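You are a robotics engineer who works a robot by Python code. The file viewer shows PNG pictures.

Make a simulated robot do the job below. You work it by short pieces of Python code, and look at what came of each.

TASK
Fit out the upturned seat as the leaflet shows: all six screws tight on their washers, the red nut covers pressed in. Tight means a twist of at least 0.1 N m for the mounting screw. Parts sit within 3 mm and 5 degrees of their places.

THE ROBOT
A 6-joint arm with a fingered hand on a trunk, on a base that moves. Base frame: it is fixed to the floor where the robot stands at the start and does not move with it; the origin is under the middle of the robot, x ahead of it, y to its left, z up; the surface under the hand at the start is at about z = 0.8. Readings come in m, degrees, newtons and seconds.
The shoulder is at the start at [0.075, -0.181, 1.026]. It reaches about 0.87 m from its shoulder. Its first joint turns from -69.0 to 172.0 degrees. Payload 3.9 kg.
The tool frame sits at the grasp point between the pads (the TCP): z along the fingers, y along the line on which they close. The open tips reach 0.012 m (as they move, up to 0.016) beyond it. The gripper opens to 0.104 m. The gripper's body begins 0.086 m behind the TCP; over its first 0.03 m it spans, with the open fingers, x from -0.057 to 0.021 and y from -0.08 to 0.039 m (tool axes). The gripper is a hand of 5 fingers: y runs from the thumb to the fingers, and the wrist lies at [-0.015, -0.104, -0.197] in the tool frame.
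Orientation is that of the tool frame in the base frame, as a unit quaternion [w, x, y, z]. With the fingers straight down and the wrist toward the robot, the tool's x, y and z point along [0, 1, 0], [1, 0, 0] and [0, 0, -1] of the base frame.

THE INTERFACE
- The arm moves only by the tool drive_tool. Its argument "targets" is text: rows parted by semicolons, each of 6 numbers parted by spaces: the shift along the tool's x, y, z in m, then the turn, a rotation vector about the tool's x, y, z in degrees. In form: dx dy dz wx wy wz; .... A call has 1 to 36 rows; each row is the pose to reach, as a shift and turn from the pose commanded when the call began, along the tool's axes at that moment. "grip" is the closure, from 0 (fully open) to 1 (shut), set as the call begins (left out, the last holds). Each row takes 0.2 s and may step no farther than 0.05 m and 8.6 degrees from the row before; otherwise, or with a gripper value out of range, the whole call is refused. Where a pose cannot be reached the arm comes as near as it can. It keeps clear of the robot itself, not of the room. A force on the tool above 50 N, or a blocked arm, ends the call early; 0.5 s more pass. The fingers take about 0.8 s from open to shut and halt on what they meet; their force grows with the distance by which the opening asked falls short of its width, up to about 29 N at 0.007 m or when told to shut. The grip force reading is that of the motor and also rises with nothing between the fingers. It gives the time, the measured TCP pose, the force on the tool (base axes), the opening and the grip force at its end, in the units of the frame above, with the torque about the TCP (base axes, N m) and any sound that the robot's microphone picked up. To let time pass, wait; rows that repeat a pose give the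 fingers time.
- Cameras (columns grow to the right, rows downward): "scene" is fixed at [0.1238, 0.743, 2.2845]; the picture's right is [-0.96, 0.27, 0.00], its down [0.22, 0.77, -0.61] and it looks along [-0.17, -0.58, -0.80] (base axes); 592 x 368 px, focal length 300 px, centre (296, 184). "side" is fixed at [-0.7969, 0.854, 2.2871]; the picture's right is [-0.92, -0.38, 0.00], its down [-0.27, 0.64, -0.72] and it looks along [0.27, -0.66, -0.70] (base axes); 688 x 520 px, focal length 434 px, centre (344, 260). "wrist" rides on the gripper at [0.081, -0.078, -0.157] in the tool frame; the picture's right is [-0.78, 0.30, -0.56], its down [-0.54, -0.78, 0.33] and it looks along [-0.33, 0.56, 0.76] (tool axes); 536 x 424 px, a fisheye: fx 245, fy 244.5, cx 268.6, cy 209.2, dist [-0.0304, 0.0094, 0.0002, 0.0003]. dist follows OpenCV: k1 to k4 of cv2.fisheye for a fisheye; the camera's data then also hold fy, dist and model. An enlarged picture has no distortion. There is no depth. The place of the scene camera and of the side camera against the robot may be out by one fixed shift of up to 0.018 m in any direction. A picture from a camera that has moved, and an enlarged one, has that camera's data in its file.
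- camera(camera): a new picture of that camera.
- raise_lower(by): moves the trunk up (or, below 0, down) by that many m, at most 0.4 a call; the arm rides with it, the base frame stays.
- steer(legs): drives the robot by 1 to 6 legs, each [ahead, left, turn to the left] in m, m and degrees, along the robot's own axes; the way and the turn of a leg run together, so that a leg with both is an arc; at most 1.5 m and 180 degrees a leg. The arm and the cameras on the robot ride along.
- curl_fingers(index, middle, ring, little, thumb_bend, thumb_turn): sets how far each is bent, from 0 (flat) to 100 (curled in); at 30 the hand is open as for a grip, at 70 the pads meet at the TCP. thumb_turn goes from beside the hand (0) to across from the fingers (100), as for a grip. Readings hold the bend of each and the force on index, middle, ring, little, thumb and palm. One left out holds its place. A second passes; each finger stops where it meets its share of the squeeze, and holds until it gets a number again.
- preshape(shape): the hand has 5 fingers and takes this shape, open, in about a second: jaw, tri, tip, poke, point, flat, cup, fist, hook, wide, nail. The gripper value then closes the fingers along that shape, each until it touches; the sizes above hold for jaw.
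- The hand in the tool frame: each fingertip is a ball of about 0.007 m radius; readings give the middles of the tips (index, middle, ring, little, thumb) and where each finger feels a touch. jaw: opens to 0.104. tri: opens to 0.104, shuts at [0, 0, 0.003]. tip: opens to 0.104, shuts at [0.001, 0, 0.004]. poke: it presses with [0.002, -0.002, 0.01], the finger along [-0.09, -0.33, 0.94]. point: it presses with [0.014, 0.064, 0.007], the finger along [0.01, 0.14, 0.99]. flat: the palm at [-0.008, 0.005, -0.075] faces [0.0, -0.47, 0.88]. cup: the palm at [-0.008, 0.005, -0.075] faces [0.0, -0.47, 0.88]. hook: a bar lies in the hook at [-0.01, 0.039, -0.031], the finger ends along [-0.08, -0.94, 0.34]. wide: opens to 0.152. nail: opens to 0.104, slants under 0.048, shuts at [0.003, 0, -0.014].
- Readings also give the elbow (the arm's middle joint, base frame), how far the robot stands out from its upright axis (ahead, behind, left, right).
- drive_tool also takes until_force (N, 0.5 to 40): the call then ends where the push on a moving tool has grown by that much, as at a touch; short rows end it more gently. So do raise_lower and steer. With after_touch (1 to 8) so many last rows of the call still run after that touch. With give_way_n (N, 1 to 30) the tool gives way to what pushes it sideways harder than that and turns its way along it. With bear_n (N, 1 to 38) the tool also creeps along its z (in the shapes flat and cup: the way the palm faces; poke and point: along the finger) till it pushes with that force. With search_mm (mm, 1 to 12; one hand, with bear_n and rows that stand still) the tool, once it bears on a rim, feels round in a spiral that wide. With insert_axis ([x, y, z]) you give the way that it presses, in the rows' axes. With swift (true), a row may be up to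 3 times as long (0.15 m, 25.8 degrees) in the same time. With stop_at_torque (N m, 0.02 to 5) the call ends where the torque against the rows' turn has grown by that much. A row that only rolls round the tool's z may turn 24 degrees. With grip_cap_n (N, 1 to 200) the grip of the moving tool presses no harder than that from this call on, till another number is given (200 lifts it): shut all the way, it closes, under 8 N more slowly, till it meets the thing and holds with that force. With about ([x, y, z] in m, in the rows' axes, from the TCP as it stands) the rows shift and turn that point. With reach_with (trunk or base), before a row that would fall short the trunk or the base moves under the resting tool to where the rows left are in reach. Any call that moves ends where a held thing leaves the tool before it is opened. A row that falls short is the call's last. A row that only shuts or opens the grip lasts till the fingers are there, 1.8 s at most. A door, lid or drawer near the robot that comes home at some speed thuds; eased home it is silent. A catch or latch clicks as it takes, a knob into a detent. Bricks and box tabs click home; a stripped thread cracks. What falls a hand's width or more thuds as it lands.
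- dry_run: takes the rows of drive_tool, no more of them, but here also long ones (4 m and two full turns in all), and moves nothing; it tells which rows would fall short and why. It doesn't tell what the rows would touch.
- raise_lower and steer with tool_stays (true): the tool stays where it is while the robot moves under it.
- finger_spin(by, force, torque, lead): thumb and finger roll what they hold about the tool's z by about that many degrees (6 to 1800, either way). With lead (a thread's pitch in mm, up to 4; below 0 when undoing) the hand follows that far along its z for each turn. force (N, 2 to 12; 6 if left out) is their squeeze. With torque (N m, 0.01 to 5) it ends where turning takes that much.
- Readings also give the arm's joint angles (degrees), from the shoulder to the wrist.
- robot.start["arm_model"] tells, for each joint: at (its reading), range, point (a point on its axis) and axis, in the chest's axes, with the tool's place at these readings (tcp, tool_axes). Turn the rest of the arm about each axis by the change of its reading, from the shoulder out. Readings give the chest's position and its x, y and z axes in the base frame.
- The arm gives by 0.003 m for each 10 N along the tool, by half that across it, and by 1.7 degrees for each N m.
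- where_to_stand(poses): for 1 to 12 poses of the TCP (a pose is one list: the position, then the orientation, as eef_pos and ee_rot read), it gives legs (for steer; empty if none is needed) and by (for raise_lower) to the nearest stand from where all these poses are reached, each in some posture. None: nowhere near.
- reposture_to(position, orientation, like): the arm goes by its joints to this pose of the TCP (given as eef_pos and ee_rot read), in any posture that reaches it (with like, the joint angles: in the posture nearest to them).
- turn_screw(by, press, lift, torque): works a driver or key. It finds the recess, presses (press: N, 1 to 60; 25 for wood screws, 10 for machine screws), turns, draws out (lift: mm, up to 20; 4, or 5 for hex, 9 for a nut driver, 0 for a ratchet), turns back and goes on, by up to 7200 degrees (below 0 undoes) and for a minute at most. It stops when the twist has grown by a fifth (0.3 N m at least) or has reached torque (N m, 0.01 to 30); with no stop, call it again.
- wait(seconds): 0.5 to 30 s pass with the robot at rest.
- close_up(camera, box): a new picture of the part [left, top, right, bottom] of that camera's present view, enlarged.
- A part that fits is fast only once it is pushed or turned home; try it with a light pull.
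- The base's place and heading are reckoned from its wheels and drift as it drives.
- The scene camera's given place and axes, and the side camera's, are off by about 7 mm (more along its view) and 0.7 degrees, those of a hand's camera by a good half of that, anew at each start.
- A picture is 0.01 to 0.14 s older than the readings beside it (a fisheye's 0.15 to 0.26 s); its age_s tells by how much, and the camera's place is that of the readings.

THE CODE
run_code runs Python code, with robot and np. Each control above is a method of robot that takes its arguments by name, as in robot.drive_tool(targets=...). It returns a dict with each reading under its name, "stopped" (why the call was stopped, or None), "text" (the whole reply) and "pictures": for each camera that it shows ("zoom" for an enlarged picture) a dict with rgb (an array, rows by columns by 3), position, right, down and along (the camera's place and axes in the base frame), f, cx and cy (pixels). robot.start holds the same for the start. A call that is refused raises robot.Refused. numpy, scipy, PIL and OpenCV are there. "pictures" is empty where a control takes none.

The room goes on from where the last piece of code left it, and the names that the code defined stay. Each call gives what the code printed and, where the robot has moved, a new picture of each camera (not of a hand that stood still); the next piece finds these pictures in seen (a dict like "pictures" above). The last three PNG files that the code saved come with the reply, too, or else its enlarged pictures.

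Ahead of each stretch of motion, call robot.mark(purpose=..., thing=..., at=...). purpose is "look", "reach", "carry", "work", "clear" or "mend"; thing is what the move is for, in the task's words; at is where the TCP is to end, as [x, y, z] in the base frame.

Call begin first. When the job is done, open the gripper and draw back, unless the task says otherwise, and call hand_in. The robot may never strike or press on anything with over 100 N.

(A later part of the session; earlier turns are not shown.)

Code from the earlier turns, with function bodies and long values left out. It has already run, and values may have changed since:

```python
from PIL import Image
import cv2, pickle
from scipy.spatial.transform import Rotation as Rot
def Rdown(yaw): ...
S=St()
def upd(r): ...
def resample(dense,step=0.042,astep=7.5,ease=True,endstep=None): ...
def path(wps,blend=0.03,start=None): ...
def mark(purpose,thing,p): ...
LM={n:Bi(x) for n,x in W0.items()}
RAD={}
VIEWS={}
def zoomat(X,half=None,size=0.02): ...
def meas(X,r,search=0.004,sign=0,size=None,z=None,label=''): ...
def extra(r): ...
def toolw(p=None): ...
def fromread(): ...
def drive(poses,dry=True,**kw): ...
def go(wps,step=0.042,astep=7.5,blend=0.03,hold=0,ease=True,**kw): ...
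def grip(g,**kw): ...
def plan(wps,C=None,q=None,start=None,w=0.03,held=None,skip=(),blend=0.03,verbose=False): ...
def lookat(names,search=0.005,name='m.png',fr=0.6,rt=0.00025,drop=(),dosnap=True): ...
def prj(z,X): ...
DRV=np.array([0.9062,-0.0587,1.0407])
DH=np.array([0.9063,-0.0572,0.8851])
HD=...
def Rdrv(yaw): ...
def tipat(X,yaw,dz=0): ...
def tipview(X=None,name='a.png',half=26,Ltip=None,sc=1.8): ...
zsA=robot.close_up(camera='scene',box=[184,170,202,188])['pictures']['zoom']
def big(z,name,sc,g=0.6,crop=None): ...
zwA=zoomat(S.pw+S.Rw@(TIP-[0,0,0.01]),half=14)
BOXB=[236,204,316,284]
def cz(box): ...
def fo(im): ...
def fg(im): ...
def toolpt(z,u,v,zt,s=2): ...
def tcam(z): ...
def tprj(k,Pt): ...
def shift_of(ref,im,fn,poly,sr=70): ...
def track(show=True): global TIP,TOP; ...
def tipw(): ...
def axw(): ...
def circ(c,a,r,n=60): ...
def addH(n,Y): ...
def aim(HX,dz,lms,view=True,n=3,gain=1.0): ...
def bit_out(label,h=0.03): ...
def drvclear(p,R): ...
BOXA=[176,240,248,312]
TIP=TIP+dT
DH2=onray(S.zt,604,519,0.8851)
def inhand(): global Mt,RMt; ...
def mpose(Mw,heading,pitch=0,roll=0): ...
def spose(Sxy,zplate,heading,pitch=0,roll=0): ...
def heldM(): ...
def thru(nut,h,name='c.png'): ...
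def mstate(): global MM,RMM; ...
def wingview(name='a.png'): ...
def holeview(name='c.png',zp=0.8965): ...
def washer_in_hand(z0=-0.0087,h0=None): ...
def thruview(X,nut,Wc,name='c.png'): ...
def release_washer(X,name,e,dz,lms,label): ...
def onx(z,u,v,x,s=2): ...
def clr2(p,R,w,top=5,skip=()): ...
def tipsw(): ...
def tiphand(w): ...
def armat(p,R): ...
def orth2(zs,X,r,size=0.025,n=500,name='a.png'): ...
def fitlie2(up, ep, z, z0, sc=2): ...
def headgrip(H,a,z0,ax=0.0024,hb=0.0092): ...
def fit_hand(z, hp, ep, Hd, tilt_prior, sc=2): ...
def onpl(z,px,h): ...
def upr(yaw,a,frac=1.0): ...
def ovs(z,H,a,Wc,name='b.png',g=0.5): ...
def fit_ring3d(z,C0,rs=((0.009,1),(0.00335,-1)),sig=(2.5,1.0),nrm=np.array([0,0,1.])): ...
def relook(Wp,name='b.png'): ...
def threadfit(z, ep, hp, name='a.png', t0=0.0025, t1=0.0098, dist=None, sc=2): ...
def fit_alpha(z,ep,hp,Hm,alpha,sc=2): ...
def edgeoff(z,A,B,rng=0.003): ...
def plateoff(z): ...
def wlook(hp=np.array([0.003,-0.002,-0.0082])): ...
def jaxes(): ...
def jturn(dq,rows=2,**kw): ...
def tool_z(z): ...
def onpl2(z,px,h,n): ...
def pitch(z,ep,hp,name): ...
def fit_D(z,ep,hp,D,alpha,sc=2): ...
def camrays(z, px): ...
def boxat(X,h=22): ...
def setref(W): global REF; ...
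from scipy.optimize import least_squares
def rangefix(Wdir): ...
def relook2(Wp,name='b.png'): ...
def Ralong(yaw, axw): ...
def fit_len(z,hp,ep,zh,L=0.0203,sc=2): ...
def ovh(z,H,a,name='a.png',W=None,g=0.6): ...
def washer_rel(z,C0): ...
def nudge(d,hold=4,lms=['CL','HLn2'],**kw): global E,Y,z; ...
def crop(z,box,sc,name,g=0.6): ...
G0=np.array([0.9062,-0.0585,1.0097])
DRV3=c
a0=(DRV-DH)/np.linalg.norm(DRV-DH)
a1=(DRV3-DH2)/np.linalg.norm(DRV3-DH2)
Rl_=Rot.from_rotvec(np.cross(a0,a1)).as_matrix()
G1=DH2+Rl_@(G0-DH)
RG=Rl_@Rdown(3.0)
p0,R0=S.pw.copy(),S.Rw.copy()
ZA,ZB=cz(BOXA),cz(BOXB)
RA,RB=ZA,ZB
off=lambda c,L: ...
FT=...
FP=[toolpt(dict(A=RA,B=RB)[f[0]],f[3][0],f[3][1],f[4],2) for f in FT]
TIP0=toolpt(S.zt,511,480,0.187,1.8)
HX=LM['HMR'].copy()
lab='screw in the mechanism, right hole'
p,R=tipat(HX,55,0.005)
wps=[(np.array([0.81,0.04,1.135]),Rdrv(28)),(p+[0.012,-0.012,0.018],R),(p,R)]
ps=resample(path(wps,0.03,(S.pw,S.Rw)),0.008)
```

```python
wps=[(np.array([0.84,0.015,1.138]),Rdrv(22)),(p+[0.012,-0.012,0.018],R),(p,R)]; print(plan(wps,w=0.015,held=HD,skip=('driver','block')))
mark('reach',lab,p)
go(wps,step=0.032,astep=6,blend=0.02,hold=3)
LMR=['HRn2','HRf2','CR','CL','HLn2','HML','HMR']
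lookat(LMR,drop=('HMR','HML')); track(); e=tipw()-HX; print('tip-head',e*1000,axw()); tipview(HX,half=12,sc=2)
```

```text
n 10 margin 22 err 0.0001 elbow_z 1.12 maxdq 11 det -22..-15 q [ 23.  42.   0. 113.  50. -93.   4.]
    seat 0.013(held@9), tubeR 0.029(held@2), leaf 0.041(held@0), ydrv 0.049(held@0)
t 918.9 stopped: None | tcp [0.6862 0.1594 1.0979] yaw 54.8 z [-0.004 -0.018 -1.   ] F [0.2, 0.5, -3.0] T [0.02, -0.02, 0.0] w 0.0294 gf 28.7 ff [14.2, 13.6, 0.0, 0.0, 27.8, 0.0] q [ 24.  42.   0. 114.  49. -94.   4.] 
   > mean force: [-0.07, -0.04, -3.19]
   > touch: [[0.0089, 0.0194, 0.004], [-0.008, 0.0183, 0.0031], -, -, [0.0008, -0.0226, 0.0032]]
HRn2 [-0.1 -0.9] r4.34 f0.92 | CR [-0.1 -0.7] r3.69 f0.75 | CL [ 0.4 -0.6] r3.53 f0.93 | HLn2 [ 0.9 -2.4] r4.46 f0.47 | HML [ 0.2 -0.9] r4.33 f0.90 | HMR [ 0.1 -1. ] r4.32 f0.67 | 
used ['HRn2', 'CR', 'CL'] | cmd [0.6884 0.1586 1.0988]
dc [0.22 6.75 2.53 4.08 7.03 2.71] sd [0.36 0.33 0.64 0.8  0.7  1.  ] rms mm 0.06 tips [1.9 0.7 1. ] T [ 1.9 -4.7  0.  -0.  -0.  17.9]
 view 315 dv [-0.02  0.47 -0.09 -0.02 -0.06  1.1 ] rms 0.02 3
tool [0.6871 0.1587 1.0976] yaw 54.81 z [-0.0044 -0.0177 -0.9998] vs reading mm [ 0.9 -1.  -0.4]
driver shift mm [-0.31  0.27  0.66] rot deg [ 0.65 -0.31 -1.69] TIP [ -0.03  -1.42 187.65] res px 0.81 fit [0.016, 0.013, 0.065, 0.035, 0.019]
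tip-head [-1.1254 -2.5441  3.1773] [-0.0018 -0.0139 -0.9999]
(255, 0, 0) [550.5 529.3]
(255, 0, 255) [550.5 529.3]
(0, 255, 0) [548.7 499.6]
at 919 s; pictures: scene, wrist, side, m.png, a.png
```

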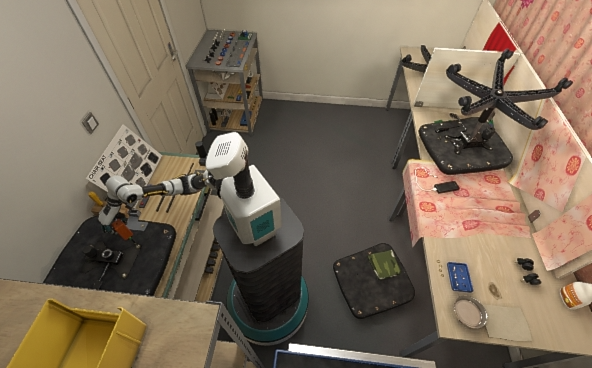

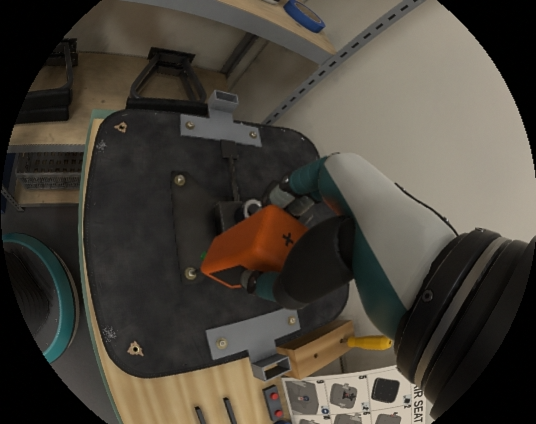

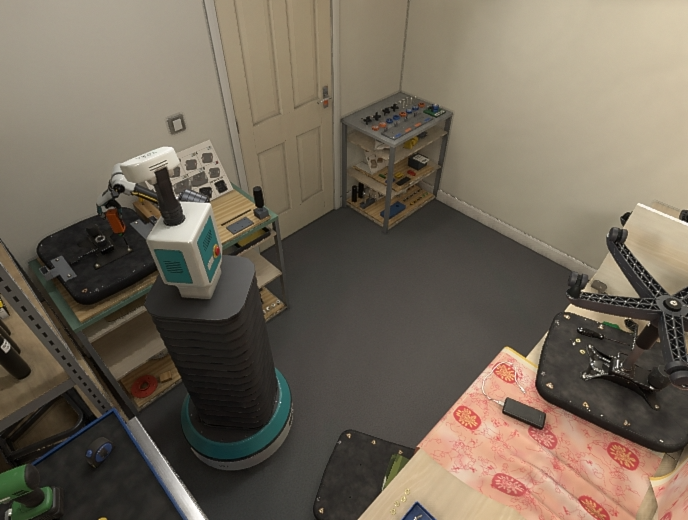

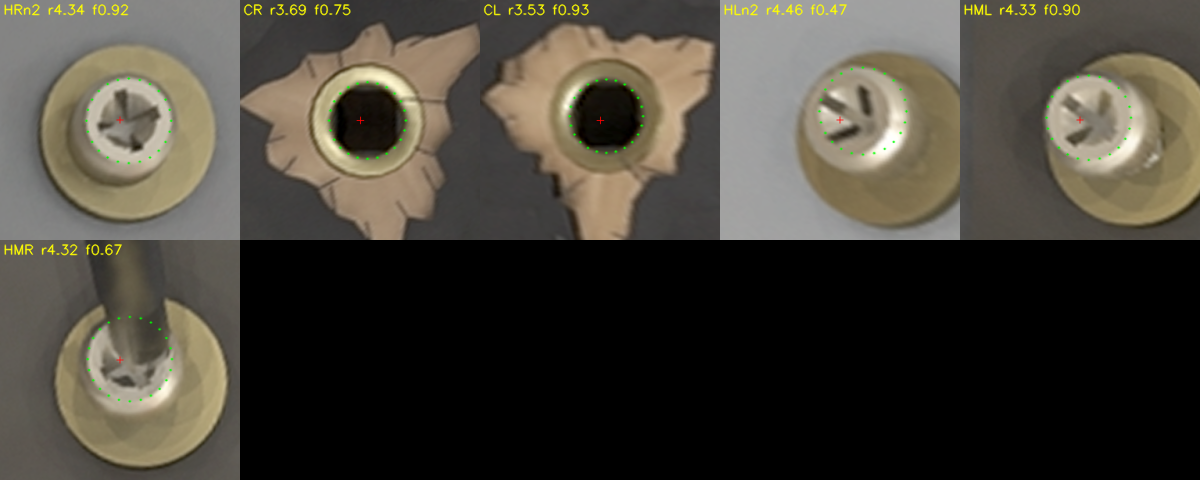

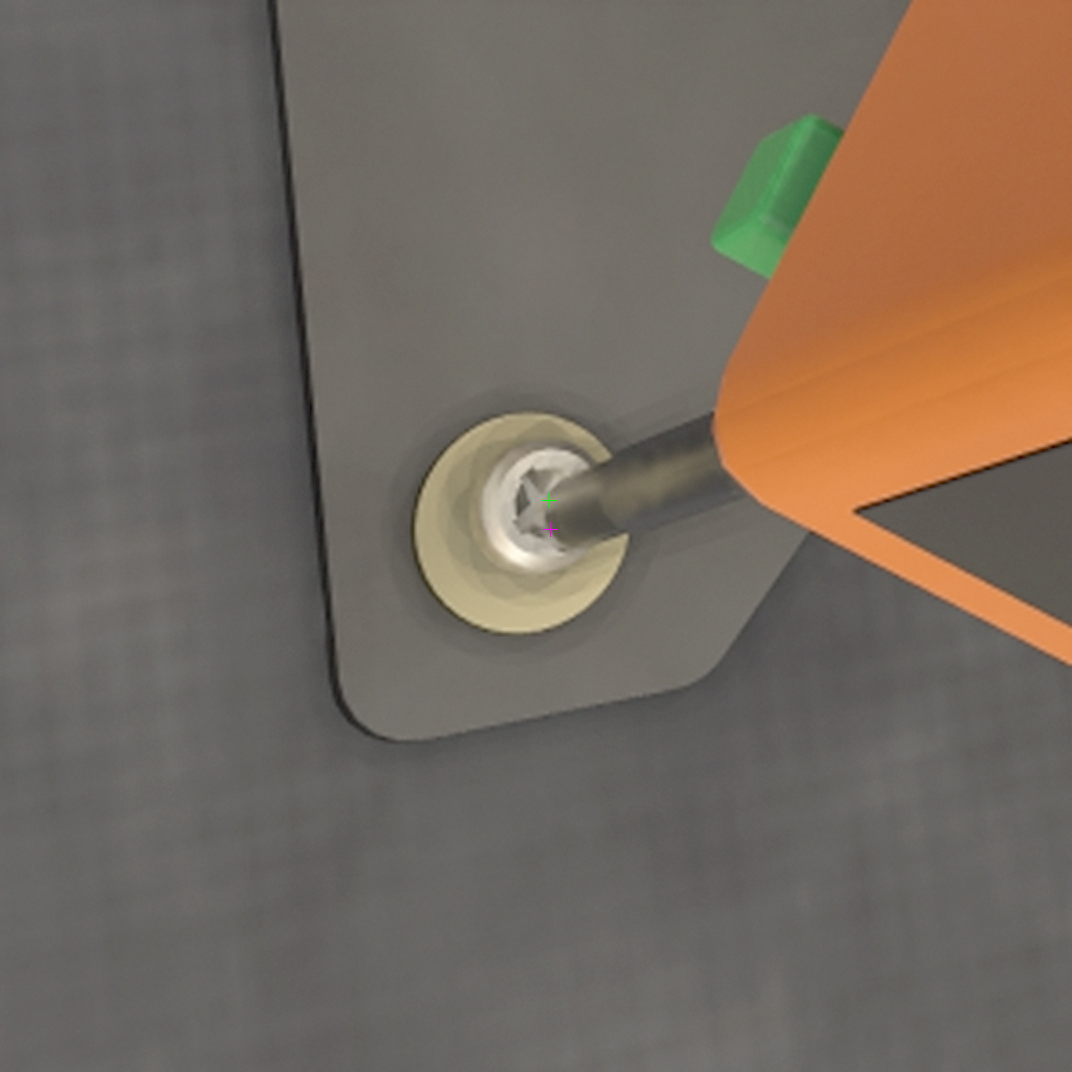

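```python
def avgzoom(X,half=10,n=4):
    zs=[zoomat(X,half=half) for _ in range(n)]; zm=dict(zs[0]); zm['rgb']=np.mean([a['rgb'].astype('f4') for a in zs],0); return zm
def tipcrop(HX,name='a.png',hw=70,sc=7):
    zm=avgzoom(tipw()); c=prj(zm,tipw()).astype(int); x0,y0=c[0]-hw+10,c[1]-hw
    v=cv2.resize(np.clip(255*(zm['rgb'][y0:y0+2*hw,x0:x0+2*hw]/255.)**0.7,0,255).astype('uint8'),None,fx=sc,fy=sc,interpolation=cv2.INTER_CUBIC)
    P=lambda X:tuple(int(round(a)) for a in (prj(zm,X)-[x0,y0]+.5)*sc-.5)
    a=-axw(); t=tipw()
    for s,r_ in((0.0,0.0012),(0.010,0.003),(0.025,0.003)):
        for q in circ(t+a*s,a,r_,24): cv2.circle(v,P(q),1,(255,0,0),-1)
    cv2.drawMarker(v,P(t),(255,0,0),cv2.MARKER_CROSS,14)
    for q in circ(HX,np.array([0,0,1.]),0.0043,36): cv2.circle(v,P(q),1,(0,255,0),-1)
    cv2.drawMarker(v,P(HX),(0,255,0),cv2.MARKER_CROSS,14)
    Image.fromarray(v).save(name); S.tc=(zm,x0,y0,sc); print('tip px',P(t),'head px',P(HX))
def croppx(u,v): zm,x0,y0,sc=S.tc; return zm,(u+.5)/sc-.5+x0,(v+.5)/sc-.5+y0
tipcrop(HX)
```

```text
tip px (425, 496) head px (419, 393)
at 919 s; pictures: a.png
```

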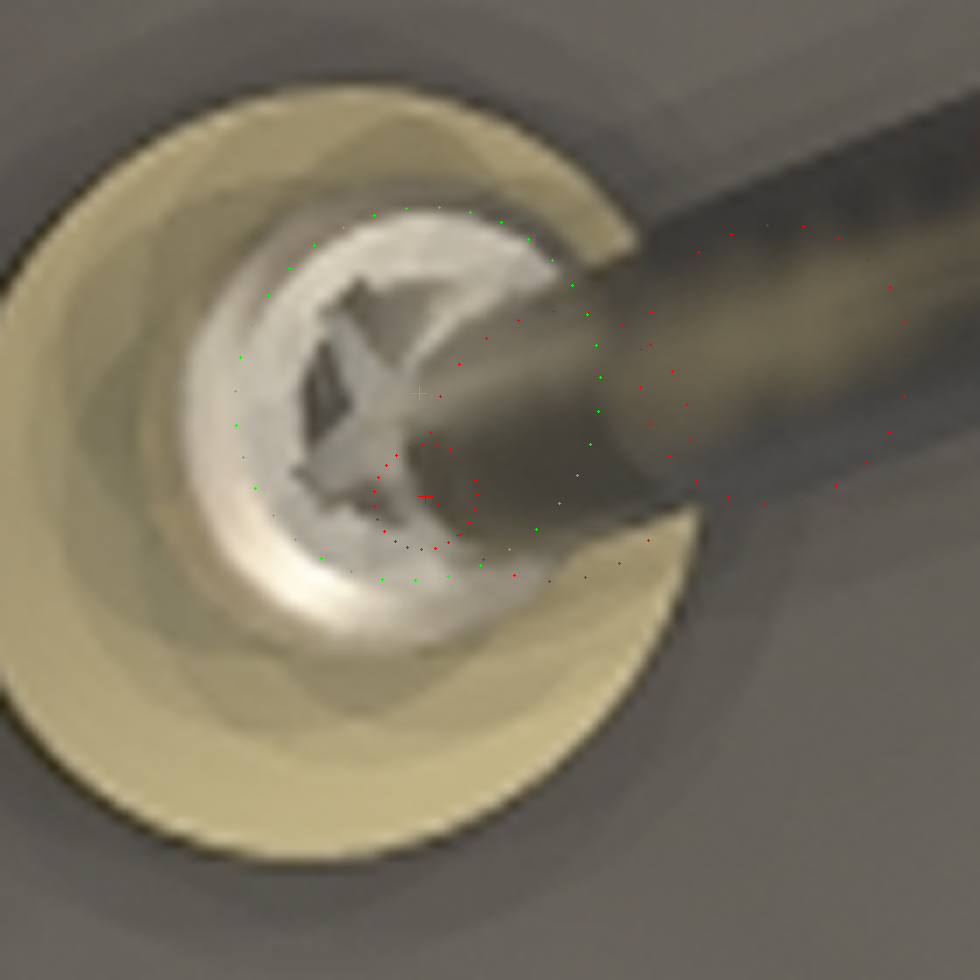

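```python
Ao=cz([166,238,238,310]); Bo=cz(BOXB)
FPo=[toolpt(Ao,697,473,0.063),toolpt(Ao,990,626,0.063),toolpt(Bo,711,468,-0.031),toolpt(Bo,92,802,-0.001)]; print(np.round(FPo,4))
TIPo=np.array([0.0016,0.0011,0.1875]); TOPo=np.array([-0.0006,-0.0026,-0.031])
Z=dict(A=cz(BOXA),B=cz(BOXB)); ref=dict(A=RA,B=RB); sh=[shift_of(ref[f[0]]['rgb'],Z[f[0]]['rgb'],f[1],f[2]) for f in FT]; print([s[0].round(1) for s in sh])
mv=lambda x,P_:Rot.from_rotvec(x[3:]).apply(P_)+x[:3]
for use_sh in(0,1):
    idx=[0,1,3,4]; tg=[tprj(FT[i][0],FP[i])+use_sh*sh[i][0] for i in idx]
    res=lambda x:np.r_[np.concatenate([(tprj(FT[i][0],mv(x,P_))-t)/0.5 for i,P_,t in zip(idx,FPo,tg)]),x[:3]/[0.002,0.001,0.002],x[3:]/0.05]
    s=least_squares(res,np.zeros(6),x_scale=[1e-3]*3+[1e-2]*3); T_=mv(s.x,TIPo); zm,x0,y0,sc=S.tc
    print(use_sh,(s.x[:3]*1000).round(2),np.degrees(s.x[3:]).round(2),'TIP',(T_*1000).round(2),'res',np.abs(s.fun[:8]).max()*.5,'px',((prj(zm,S.pw+S.Rw@T_)-[x0,y0]+.5)*sc).round())
zm,u,v=croppx(474,453); print(toolpt(zm,u,v,0.187,1)*1000)
```

```text
[[ 0.0126 -0.0219  0.063 ]
 [-0.0131 -0.022   0.063 ]
 [-0.001  -0.0025 -0.031 ]
 [ 0.0121 -0.0231 -0.001 ]]
[array([4.6, 9.9]), array([5.4, 4.8]), array([-0.7, 10.7]), array([-0.6, -2.7]), array([5. , 6.4])]
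0 [ 1.57 -0.92 -0.82] [-0.15 -0.05  2.41] TIP [  2.96   0.74 186.68] res 0.5979837126734537 px [369. 349.]
1 [ 1.23 -0.68 -0.13] [ 0.5  -0.35  0.72] TIP [  1.7   -1.18 187.38] res 1.2291773475110404 px [369. 453.]
[ -0.4497  -0.2203 187.    ]
at 919 s; pictures: 3087_zoom.png, 3088_zoom.png, 3089_zoom.png
```

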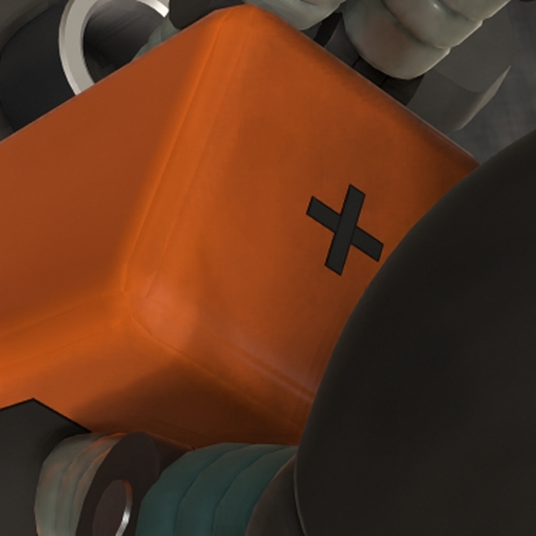

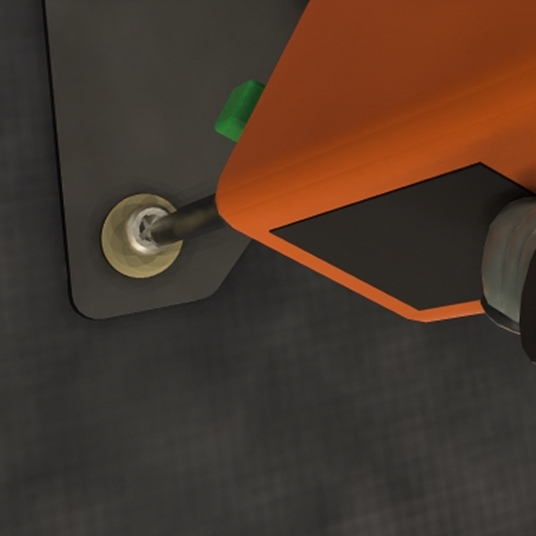

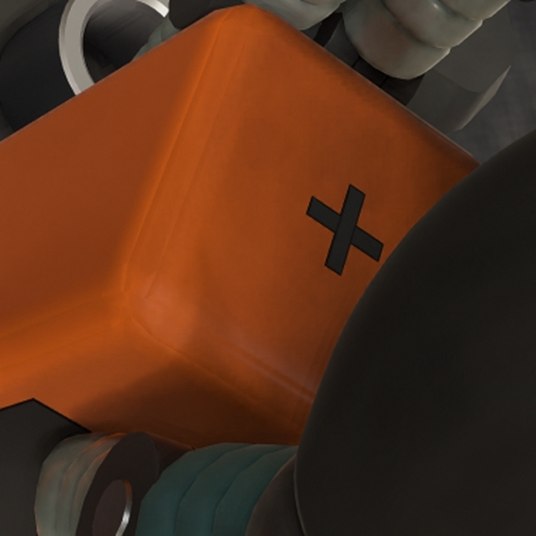

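```python
pw_,Rw_=toolw(VIEWS[zwA['view']]); Xt_=pw_+Rw_@TIPo; c=prj(zwA,Xt_).astype(int); hw=60; sc=8; x0,y0=c[0]-hw+15,c[1]-hw
v=cv2.resize(np.clip(255*(zwA['rgb'][y0:y0+2*hw,x0:x0+2*hw]/255.)**0.6,0,255).astype('uint8'),None,fx=sc,fy=sc,interpolation=cv2.INTER_CUBIC)
P=lambda X:tuple(int(round(a)) for a in (prj(zwA,X)-[x0,y0]+.5)*sc-.5)
a=Rw_@(TOPo-TIPo); a/=np.linalg.norm(a)
for s,r_ in((0.0,0.0012),(0.010,0.003),(0.025,0.003)):
    for q in circ(Xt_+a*s,a,r_,24): cv2.circle(v,P(q),2,(255,0,0),-1)
Image.fromarray(v).save('b.png'); print(zwA['f'],S.tc[0]['f'])
big(zsA,'c.png',2.5)
```

```text
1999.5 1999.5
at 919 s; pictures: b.png, c.png
```

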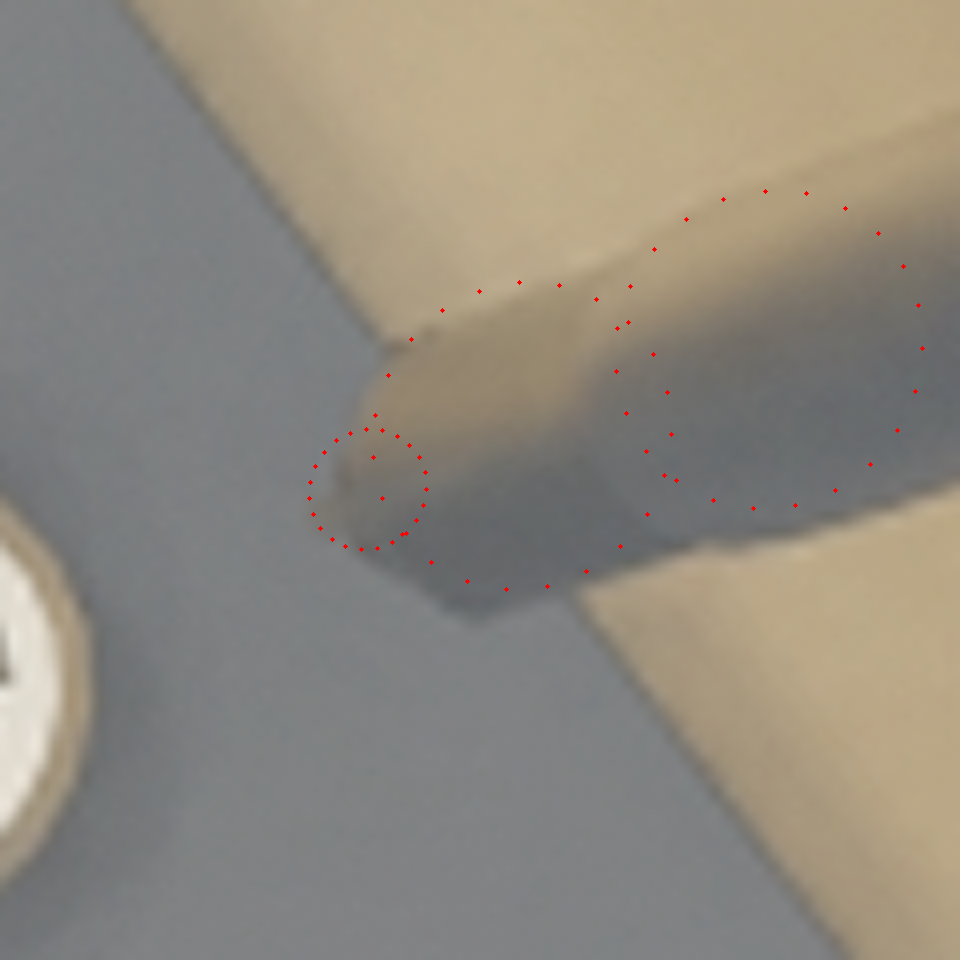

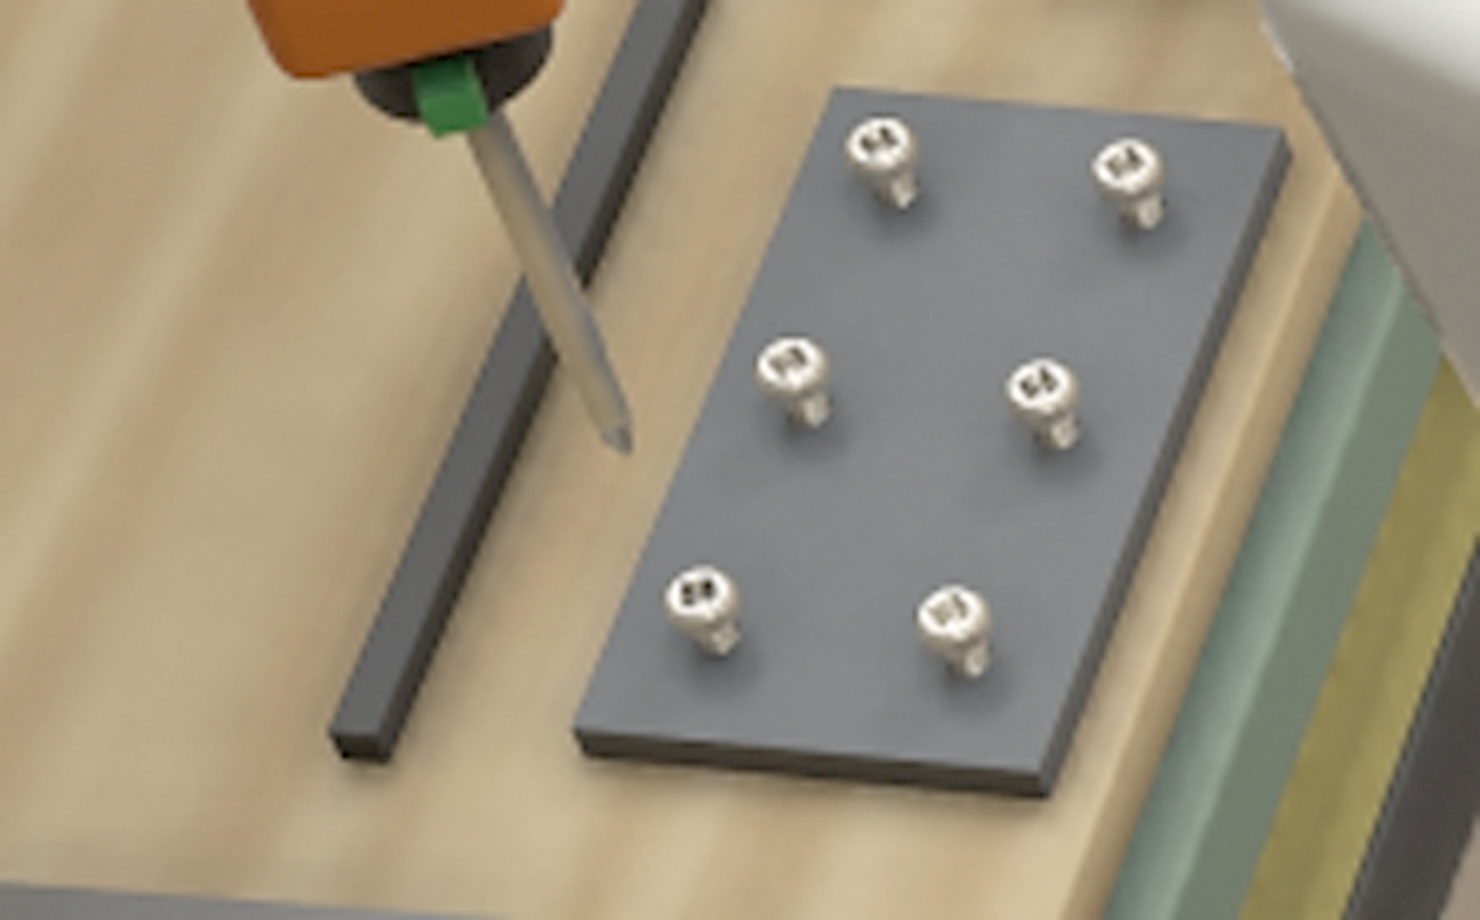

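```python
zm,u,v=croppx(410,466); dT=toolpt(zm,u,v,TIP[2],1)-TIP; print(dT*1000); TIP0=TIP0+dT; TIP=TIP+dT
LMR=['HRn2','CR','CL','HML']
print('tip-head',(tipw()-HX)*1000)
e=aim(HX,0.0015,LMR,view=False,n=5,gain=0.9); tipcrop(HX)
```

```text
[ 0.6473  0.4615 -0.    ]
tip-head [-1.3885 -1.794   3.1651]
t 920.1 stopped: None | tcp [0.688  0.1609 1.0979] yaw 54.8 z [-0.004 -0.018 -1.   ] F [0.4, -0.3, -3.2] T [-0.01, -0.03, 0.02] w 0.0291 gf 29.2 ff [14.3, 13.3, 0.0, 0.0, 27.6, 0.0] q [ 24.  41.   0. 113.  48. -94.   3.] 
   > mean force: [0.14, 0.06, -3.19]
   > touch: [[0.0088, 0.0193, 0.0037], [-0.0079, 0.0179, 0.0038], -, -, [0.003, -0.0236, 0.0028]]
HRn2 [ 0.7 -1. ] r4.34 f0.92 | CR [ 0.4 -0.8] r3.71 f0.81 | CL [ 0.8 -0.4] r3.54 f0.90 | HML [ 0.8 -0.6] r4.34 f0.92 | 
used ['HRn2', 'CR', 'CL', 'HML'] | cmd [0.6884 0.1603 1.0959]
dc [0.21 6.75 2.53 4.08 7.03 2.72] sd [0.36 0.33 0.64 0.8  0.7  1.  ] rms mm 0.05 tips [1.9 0.7 1. ] T [ 1.8 -4.7  0.  -0.  -0.  18.1]
 view 316 dv [-0.26  0.21 -0.6   1.07  0.39  0.88] rms 0.02 4
tool [0.6888 0.1608 1.0966] yaw 54.83 z [-0.005  -0.0185 -0.9998] vs reading mm [ 0.9 -0.2 -1.3]
driver shift mm [ 0.84 -0.12  0.19] rot deg [ 0.49 -0.29  0.45] TIP [  1.86  -0.8  187.2 ] res px 0.68 fit [0.011, 0.011, 0.045, 0.013, 0.023]
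tip-head [-0.76  1.05  2.62] [-0.002 -0.009 -1.   ]
tip px (426, 495) head px (429, 546)
at 920 s; pictures: scene, wrist, side, m.png, a.png
```

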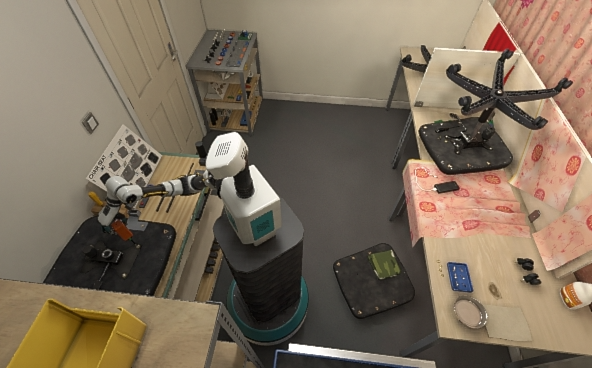

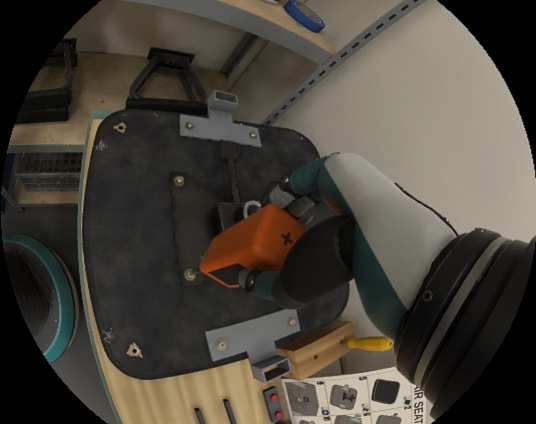

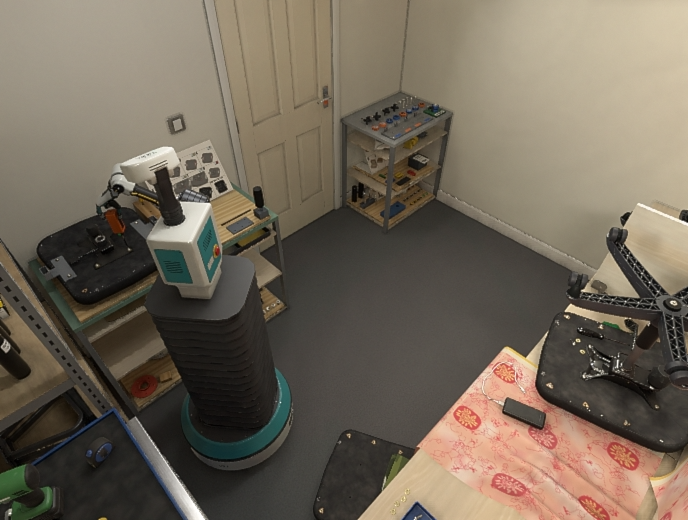

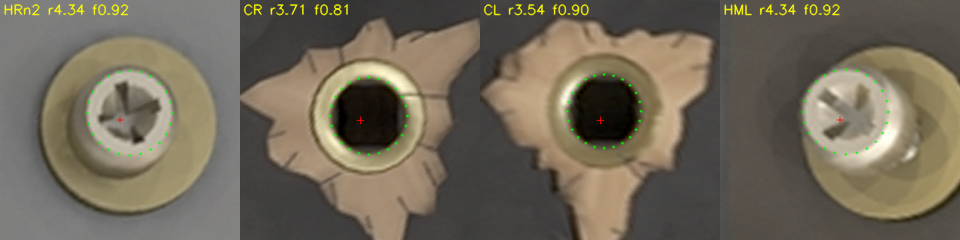

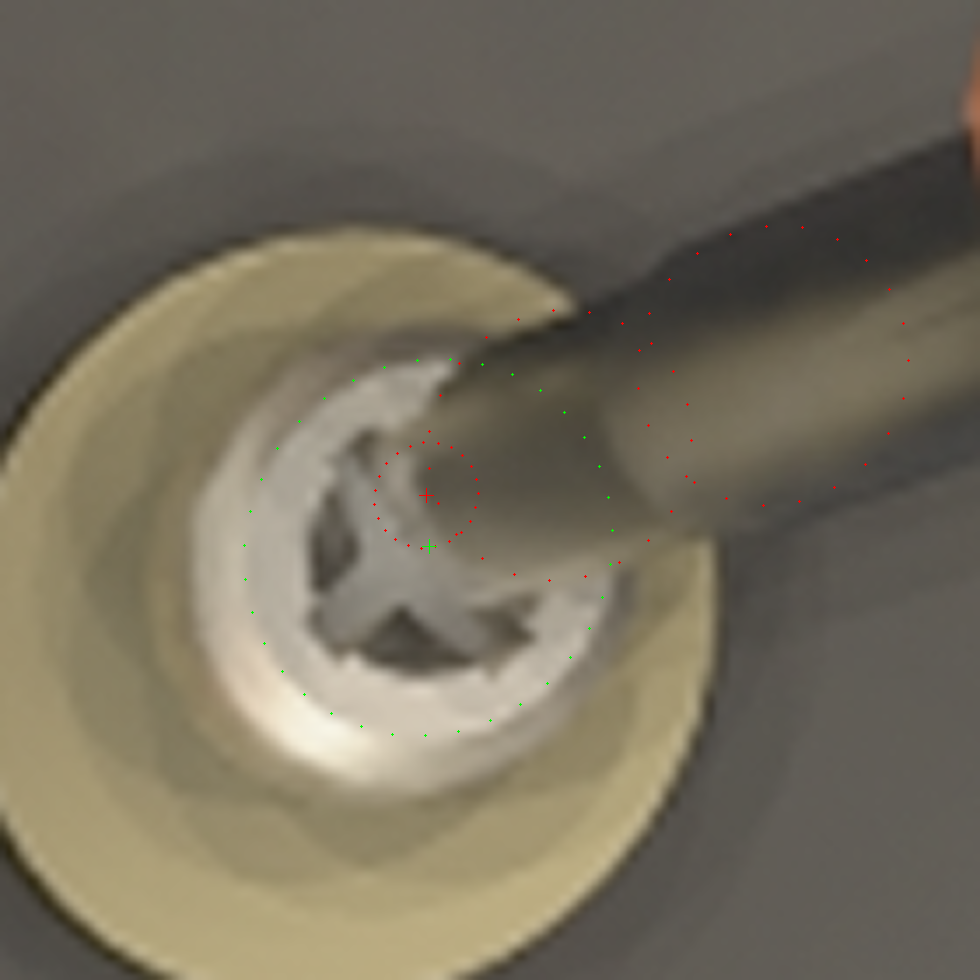

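```python
mark('work',lab,S.pw+[0,0,-0.009])
p0=S.pw+np.array([0.5,-0.8,-1.5])*1e-3; R0=S.Rw.copy()
drive([(p0,R0)]*2,dry=False); drive([(S.pw,S.Rw)]*5,dry=False,bear_n=3)
lookat(LMR); track(); e=tipw()-HX; print(e*1000,axw()); tipcrop(HX)
```

```text
t 920.7 stopped: None | tcp [0.6889 0.1603 1.0963] yaw 54.8 z [-0.004 -0.018 -1.   ] F [0.0, 0.3, -3.8] T [0.04, -0.01, 0.02] w 0.0291 gf 29.5 ff [14.2, 13.7, 0.0, 0.0, 27.9, 0.0] q [ 24.  41.   0. 113.  48. -94.   3.] 
   > touch: [[0.0102, 0.0189, 0.004], [-0.0074, 0.0188, 0.0043], -, -, [0.0008, -0.0228, 0.0031]]
t 922.0 stopped: None | tcp [0.6896 0.1592 1.0944] yaw 54.8 z [-0.004 -0.018 -1.   ] F [1.1, -0.4, 1.7] T [-0.01, 0.03, -0.03] w 0.0292 gf 28.7 ff [14.3, 13.8, 0.0, 0.0, 28.1, 0.1] q [ 24.  41.   0. 113.  48. -94.   3.] 
   > mean force: [0.06, -0.07, -0.64]
   > touch: [[0.0084, 0.0188, 0.0038], [-0.0082, 0.0182, 0.0044], -, -, [0.0021, -0.0233, 0.0032]]
HRn2 [0.8 0.1] r4.33 f0.90 | CR [1.2 0.1] r3.68 f0.76 | CL [ 1.3 -0.7] r3.52 f0.93 | HML [ 1.1 -0.7] r4.33 f0.93 | 
used ['HRn2', 'CR', 'CL', 'HML'] | cmd [0.6896 0.1592 1.0944]
dc [0.21 6.75 2.53 4.09 7.04 2.72] sd [0.36 0.33 0.64 0.8  0.7  1.  ] rms mm 0.05 tips [1.9 0.7 1. ] T [ 1.6 -4.8  0.  -0.  -0.  18.2]
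 view 317 dv [-0.8   0.34  0.88 -0.6   0.54  0.2 ] rms 0.03 4
tool [0.6896 0.1594 1.0931] yaw 54.82 z [-0.0043 -0.0181 -0.9998] vs reading mm [ 0.2  0.1 -1.4]
driver shift mm [0.53 0.01 0.17] rot deg [ 0.55 -0.    0.03] TIP [  2.48  -0.88 187.17] res px 0.43 fit [0.008, 0.012, 0.054, 0.007, 0.015]
[-0.393  -0.0599 -0.8894] [-0.006  -0.0065 -1.    ]
tip px (429, 495) head px (457, 485)
at 922 s; pictures: scene, wrist, side, m.png, a.png
```

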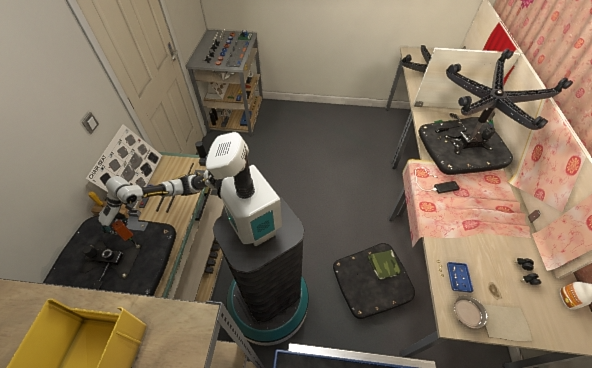

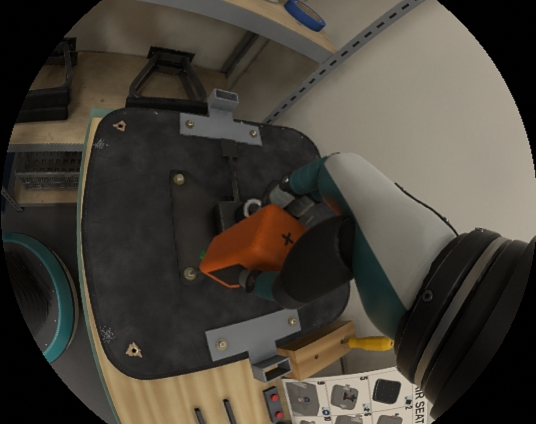

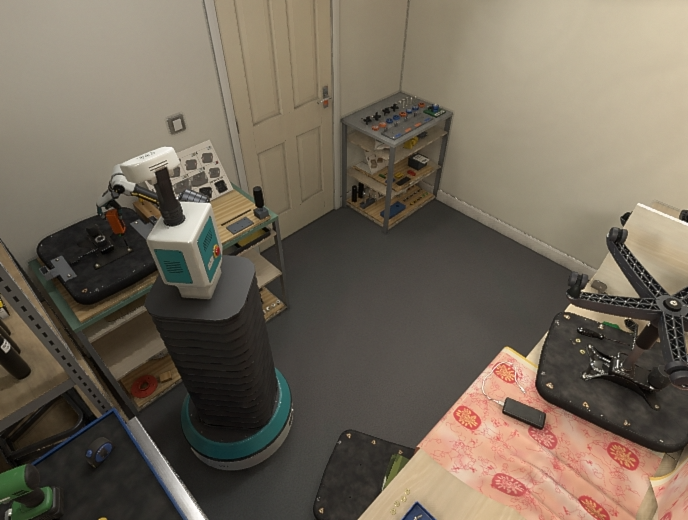

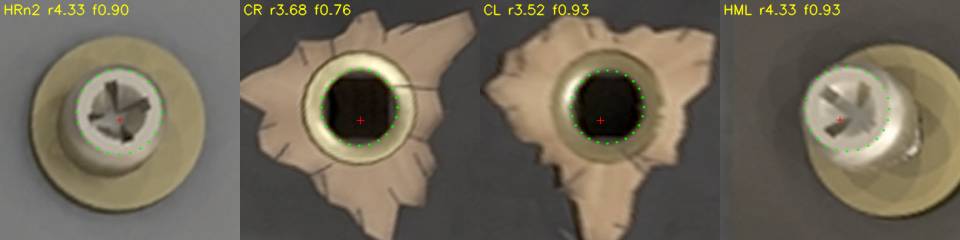

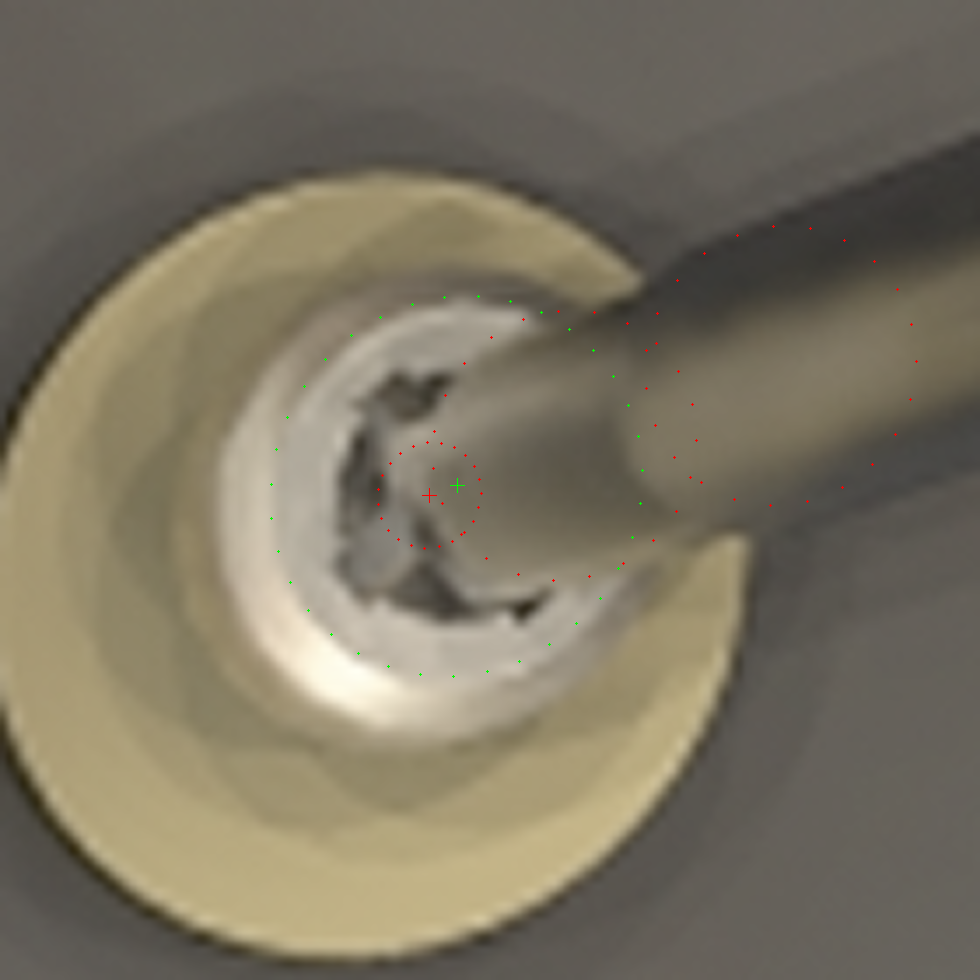

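```python
def run2(n=36,press=13):
    z0=S.p[2]; t=';'.join('0 0 0 0 0 %.2f'%(0.06*(i+1)) for i in range(n))
    r=upd(robot.drive_tool(targets=t,bear_n=press,stop_at_torque=0.18)); fromread()
    print(r['clock'],r['stopped'],r['force'],r['wrist_torque'],'sank mm %.1f'%((z0-r['eef_pos'][2])*1000)); extra(r); return r
def fin2(nut,name,lab,lms,r):
    if r['stopped'] and 'torque' in r['stopped']:
        bit_out(lab); RAD.pop(name,None); lookat(lms); track(); tipview(HX,half=14,sc=2)
        m=meas(np.r_[LM[nut][:2],0.9023],0.0043,0.003); print('head-nut',(m['Y']-LM[nut])*1000,m['r'],m['fr']); Image.fromarray(m['im']).save('b.png')
    else:
        drive([(S.pw+[0,0,0.003],S.Rw)]*3,dry=False); lookat(lms); track(); print((tipw()-HX)*1000); tipcrop(HX)
r=run2(); print(r['text'][-400:]); fin2('MR_near','HMR',lab,LMR,r)
```

```text
927.1 stopped in row 24: the torque grew by the amount asked; the commanded pose is now the measured one [-0.3, -0.3, 1.8] [-0.01, 0.06, 0.11] sank mm 7.2
   > touch: [[0.01, 0.018, 0.0036], [-0.0077, 0.0174, 0.0036], -, -, [0.0035, -0.0241, 0.0033]]
   > stopped in row 24: the torque grew by the amount asked; the commanded pose is now the measured one
rn about the tool's z of: [90.0, -60.0]
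trunk travel left (down, up): [-0.433, 0.024]
robot x, y, heading: [0.1223, 0.0864, 16.9]
stands out: [0.552, 0.306, 0.284, 0.475]
chest position: [0.096, 0.0726, 1.3298]
chest axes: [[0.9566, 0.2914, -0.0027], [-0.2914, 0.9566, 0.0035], [0.0037, -0.0026, 1.0]]
stopped in row 24: the torque grew by the amount asked; the commanded pose is now the measured one
t 929.0 stopped: None | tcp [0.689  0.1599 1.118 ] yaw 53.7 z [-0.    -0.018 -1.   ] F [0.0, -0.9, -3.6] T [-0.04, -0.02, 0.0] w 0.0286 gf 29.2 ff [14.3, 14.6, 0.1, 0.0, 28.9, 0.1] q [ 26.  41.   0. 114.  48. -97.   5.] 
   > touch: [[0.0088, 0.019, 0.0043], [-0.0084, 0.0177, 0.0045], -, -, [0.0011, -0.0239, 0.003]]
HRn2 [-0.4  1.9] r4.36 f0.90 | CR [-0.8  1.6] r3.71 f0.72 | CL [-1.9  3. ] r3.54 f0.86 | HML [-1.4  2.8] r4.43 f0.90 | 
used ['HRn2', 'CR', 'CL', 'HML'] | cmd [0.6887 0.1605 1.1172]
dc [0.22 6.74 2.53 4.05 7.04 2.74] sd [0.36 0.33 0.64 0.8  0.7  1.  ] rms mm 0.05 tips [1.9 0.7 1. ] T [ 1.7 -4.7  0.  -0.  -0.  17.8]
 view 318 dv [ 0.79 -1.08 -1.15 -1.6  -0.34 -2.67] rms 0.05 4
tool [0.6901 0.1591 1.1158] yaw 53.67 z [-0.0006 -0.016  -0.9999] vs reading mm [ 0.8 -0.6 -2.2]
driver shift mm [ 0.14 -0.6   0.25] rot deg [ 0.22  0.39 -0.61] TIP [  3.37  -0.45 187.23] res px 0.44 fit [0.013, 0.008, 0.069, 0.016, 0.014]
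(255, 0, 0) [558.8 532. ]
(255, 0, 255) [558.8 532. ]
(0, 255, 0) [478.3 572.9]
head-nut [-0.2419 -0.0326  8.9685] 0.004317084266831369 0.9027777777777778
at 929 s; pictures: scene, wrist, side, m.png, a.png, b.png
```

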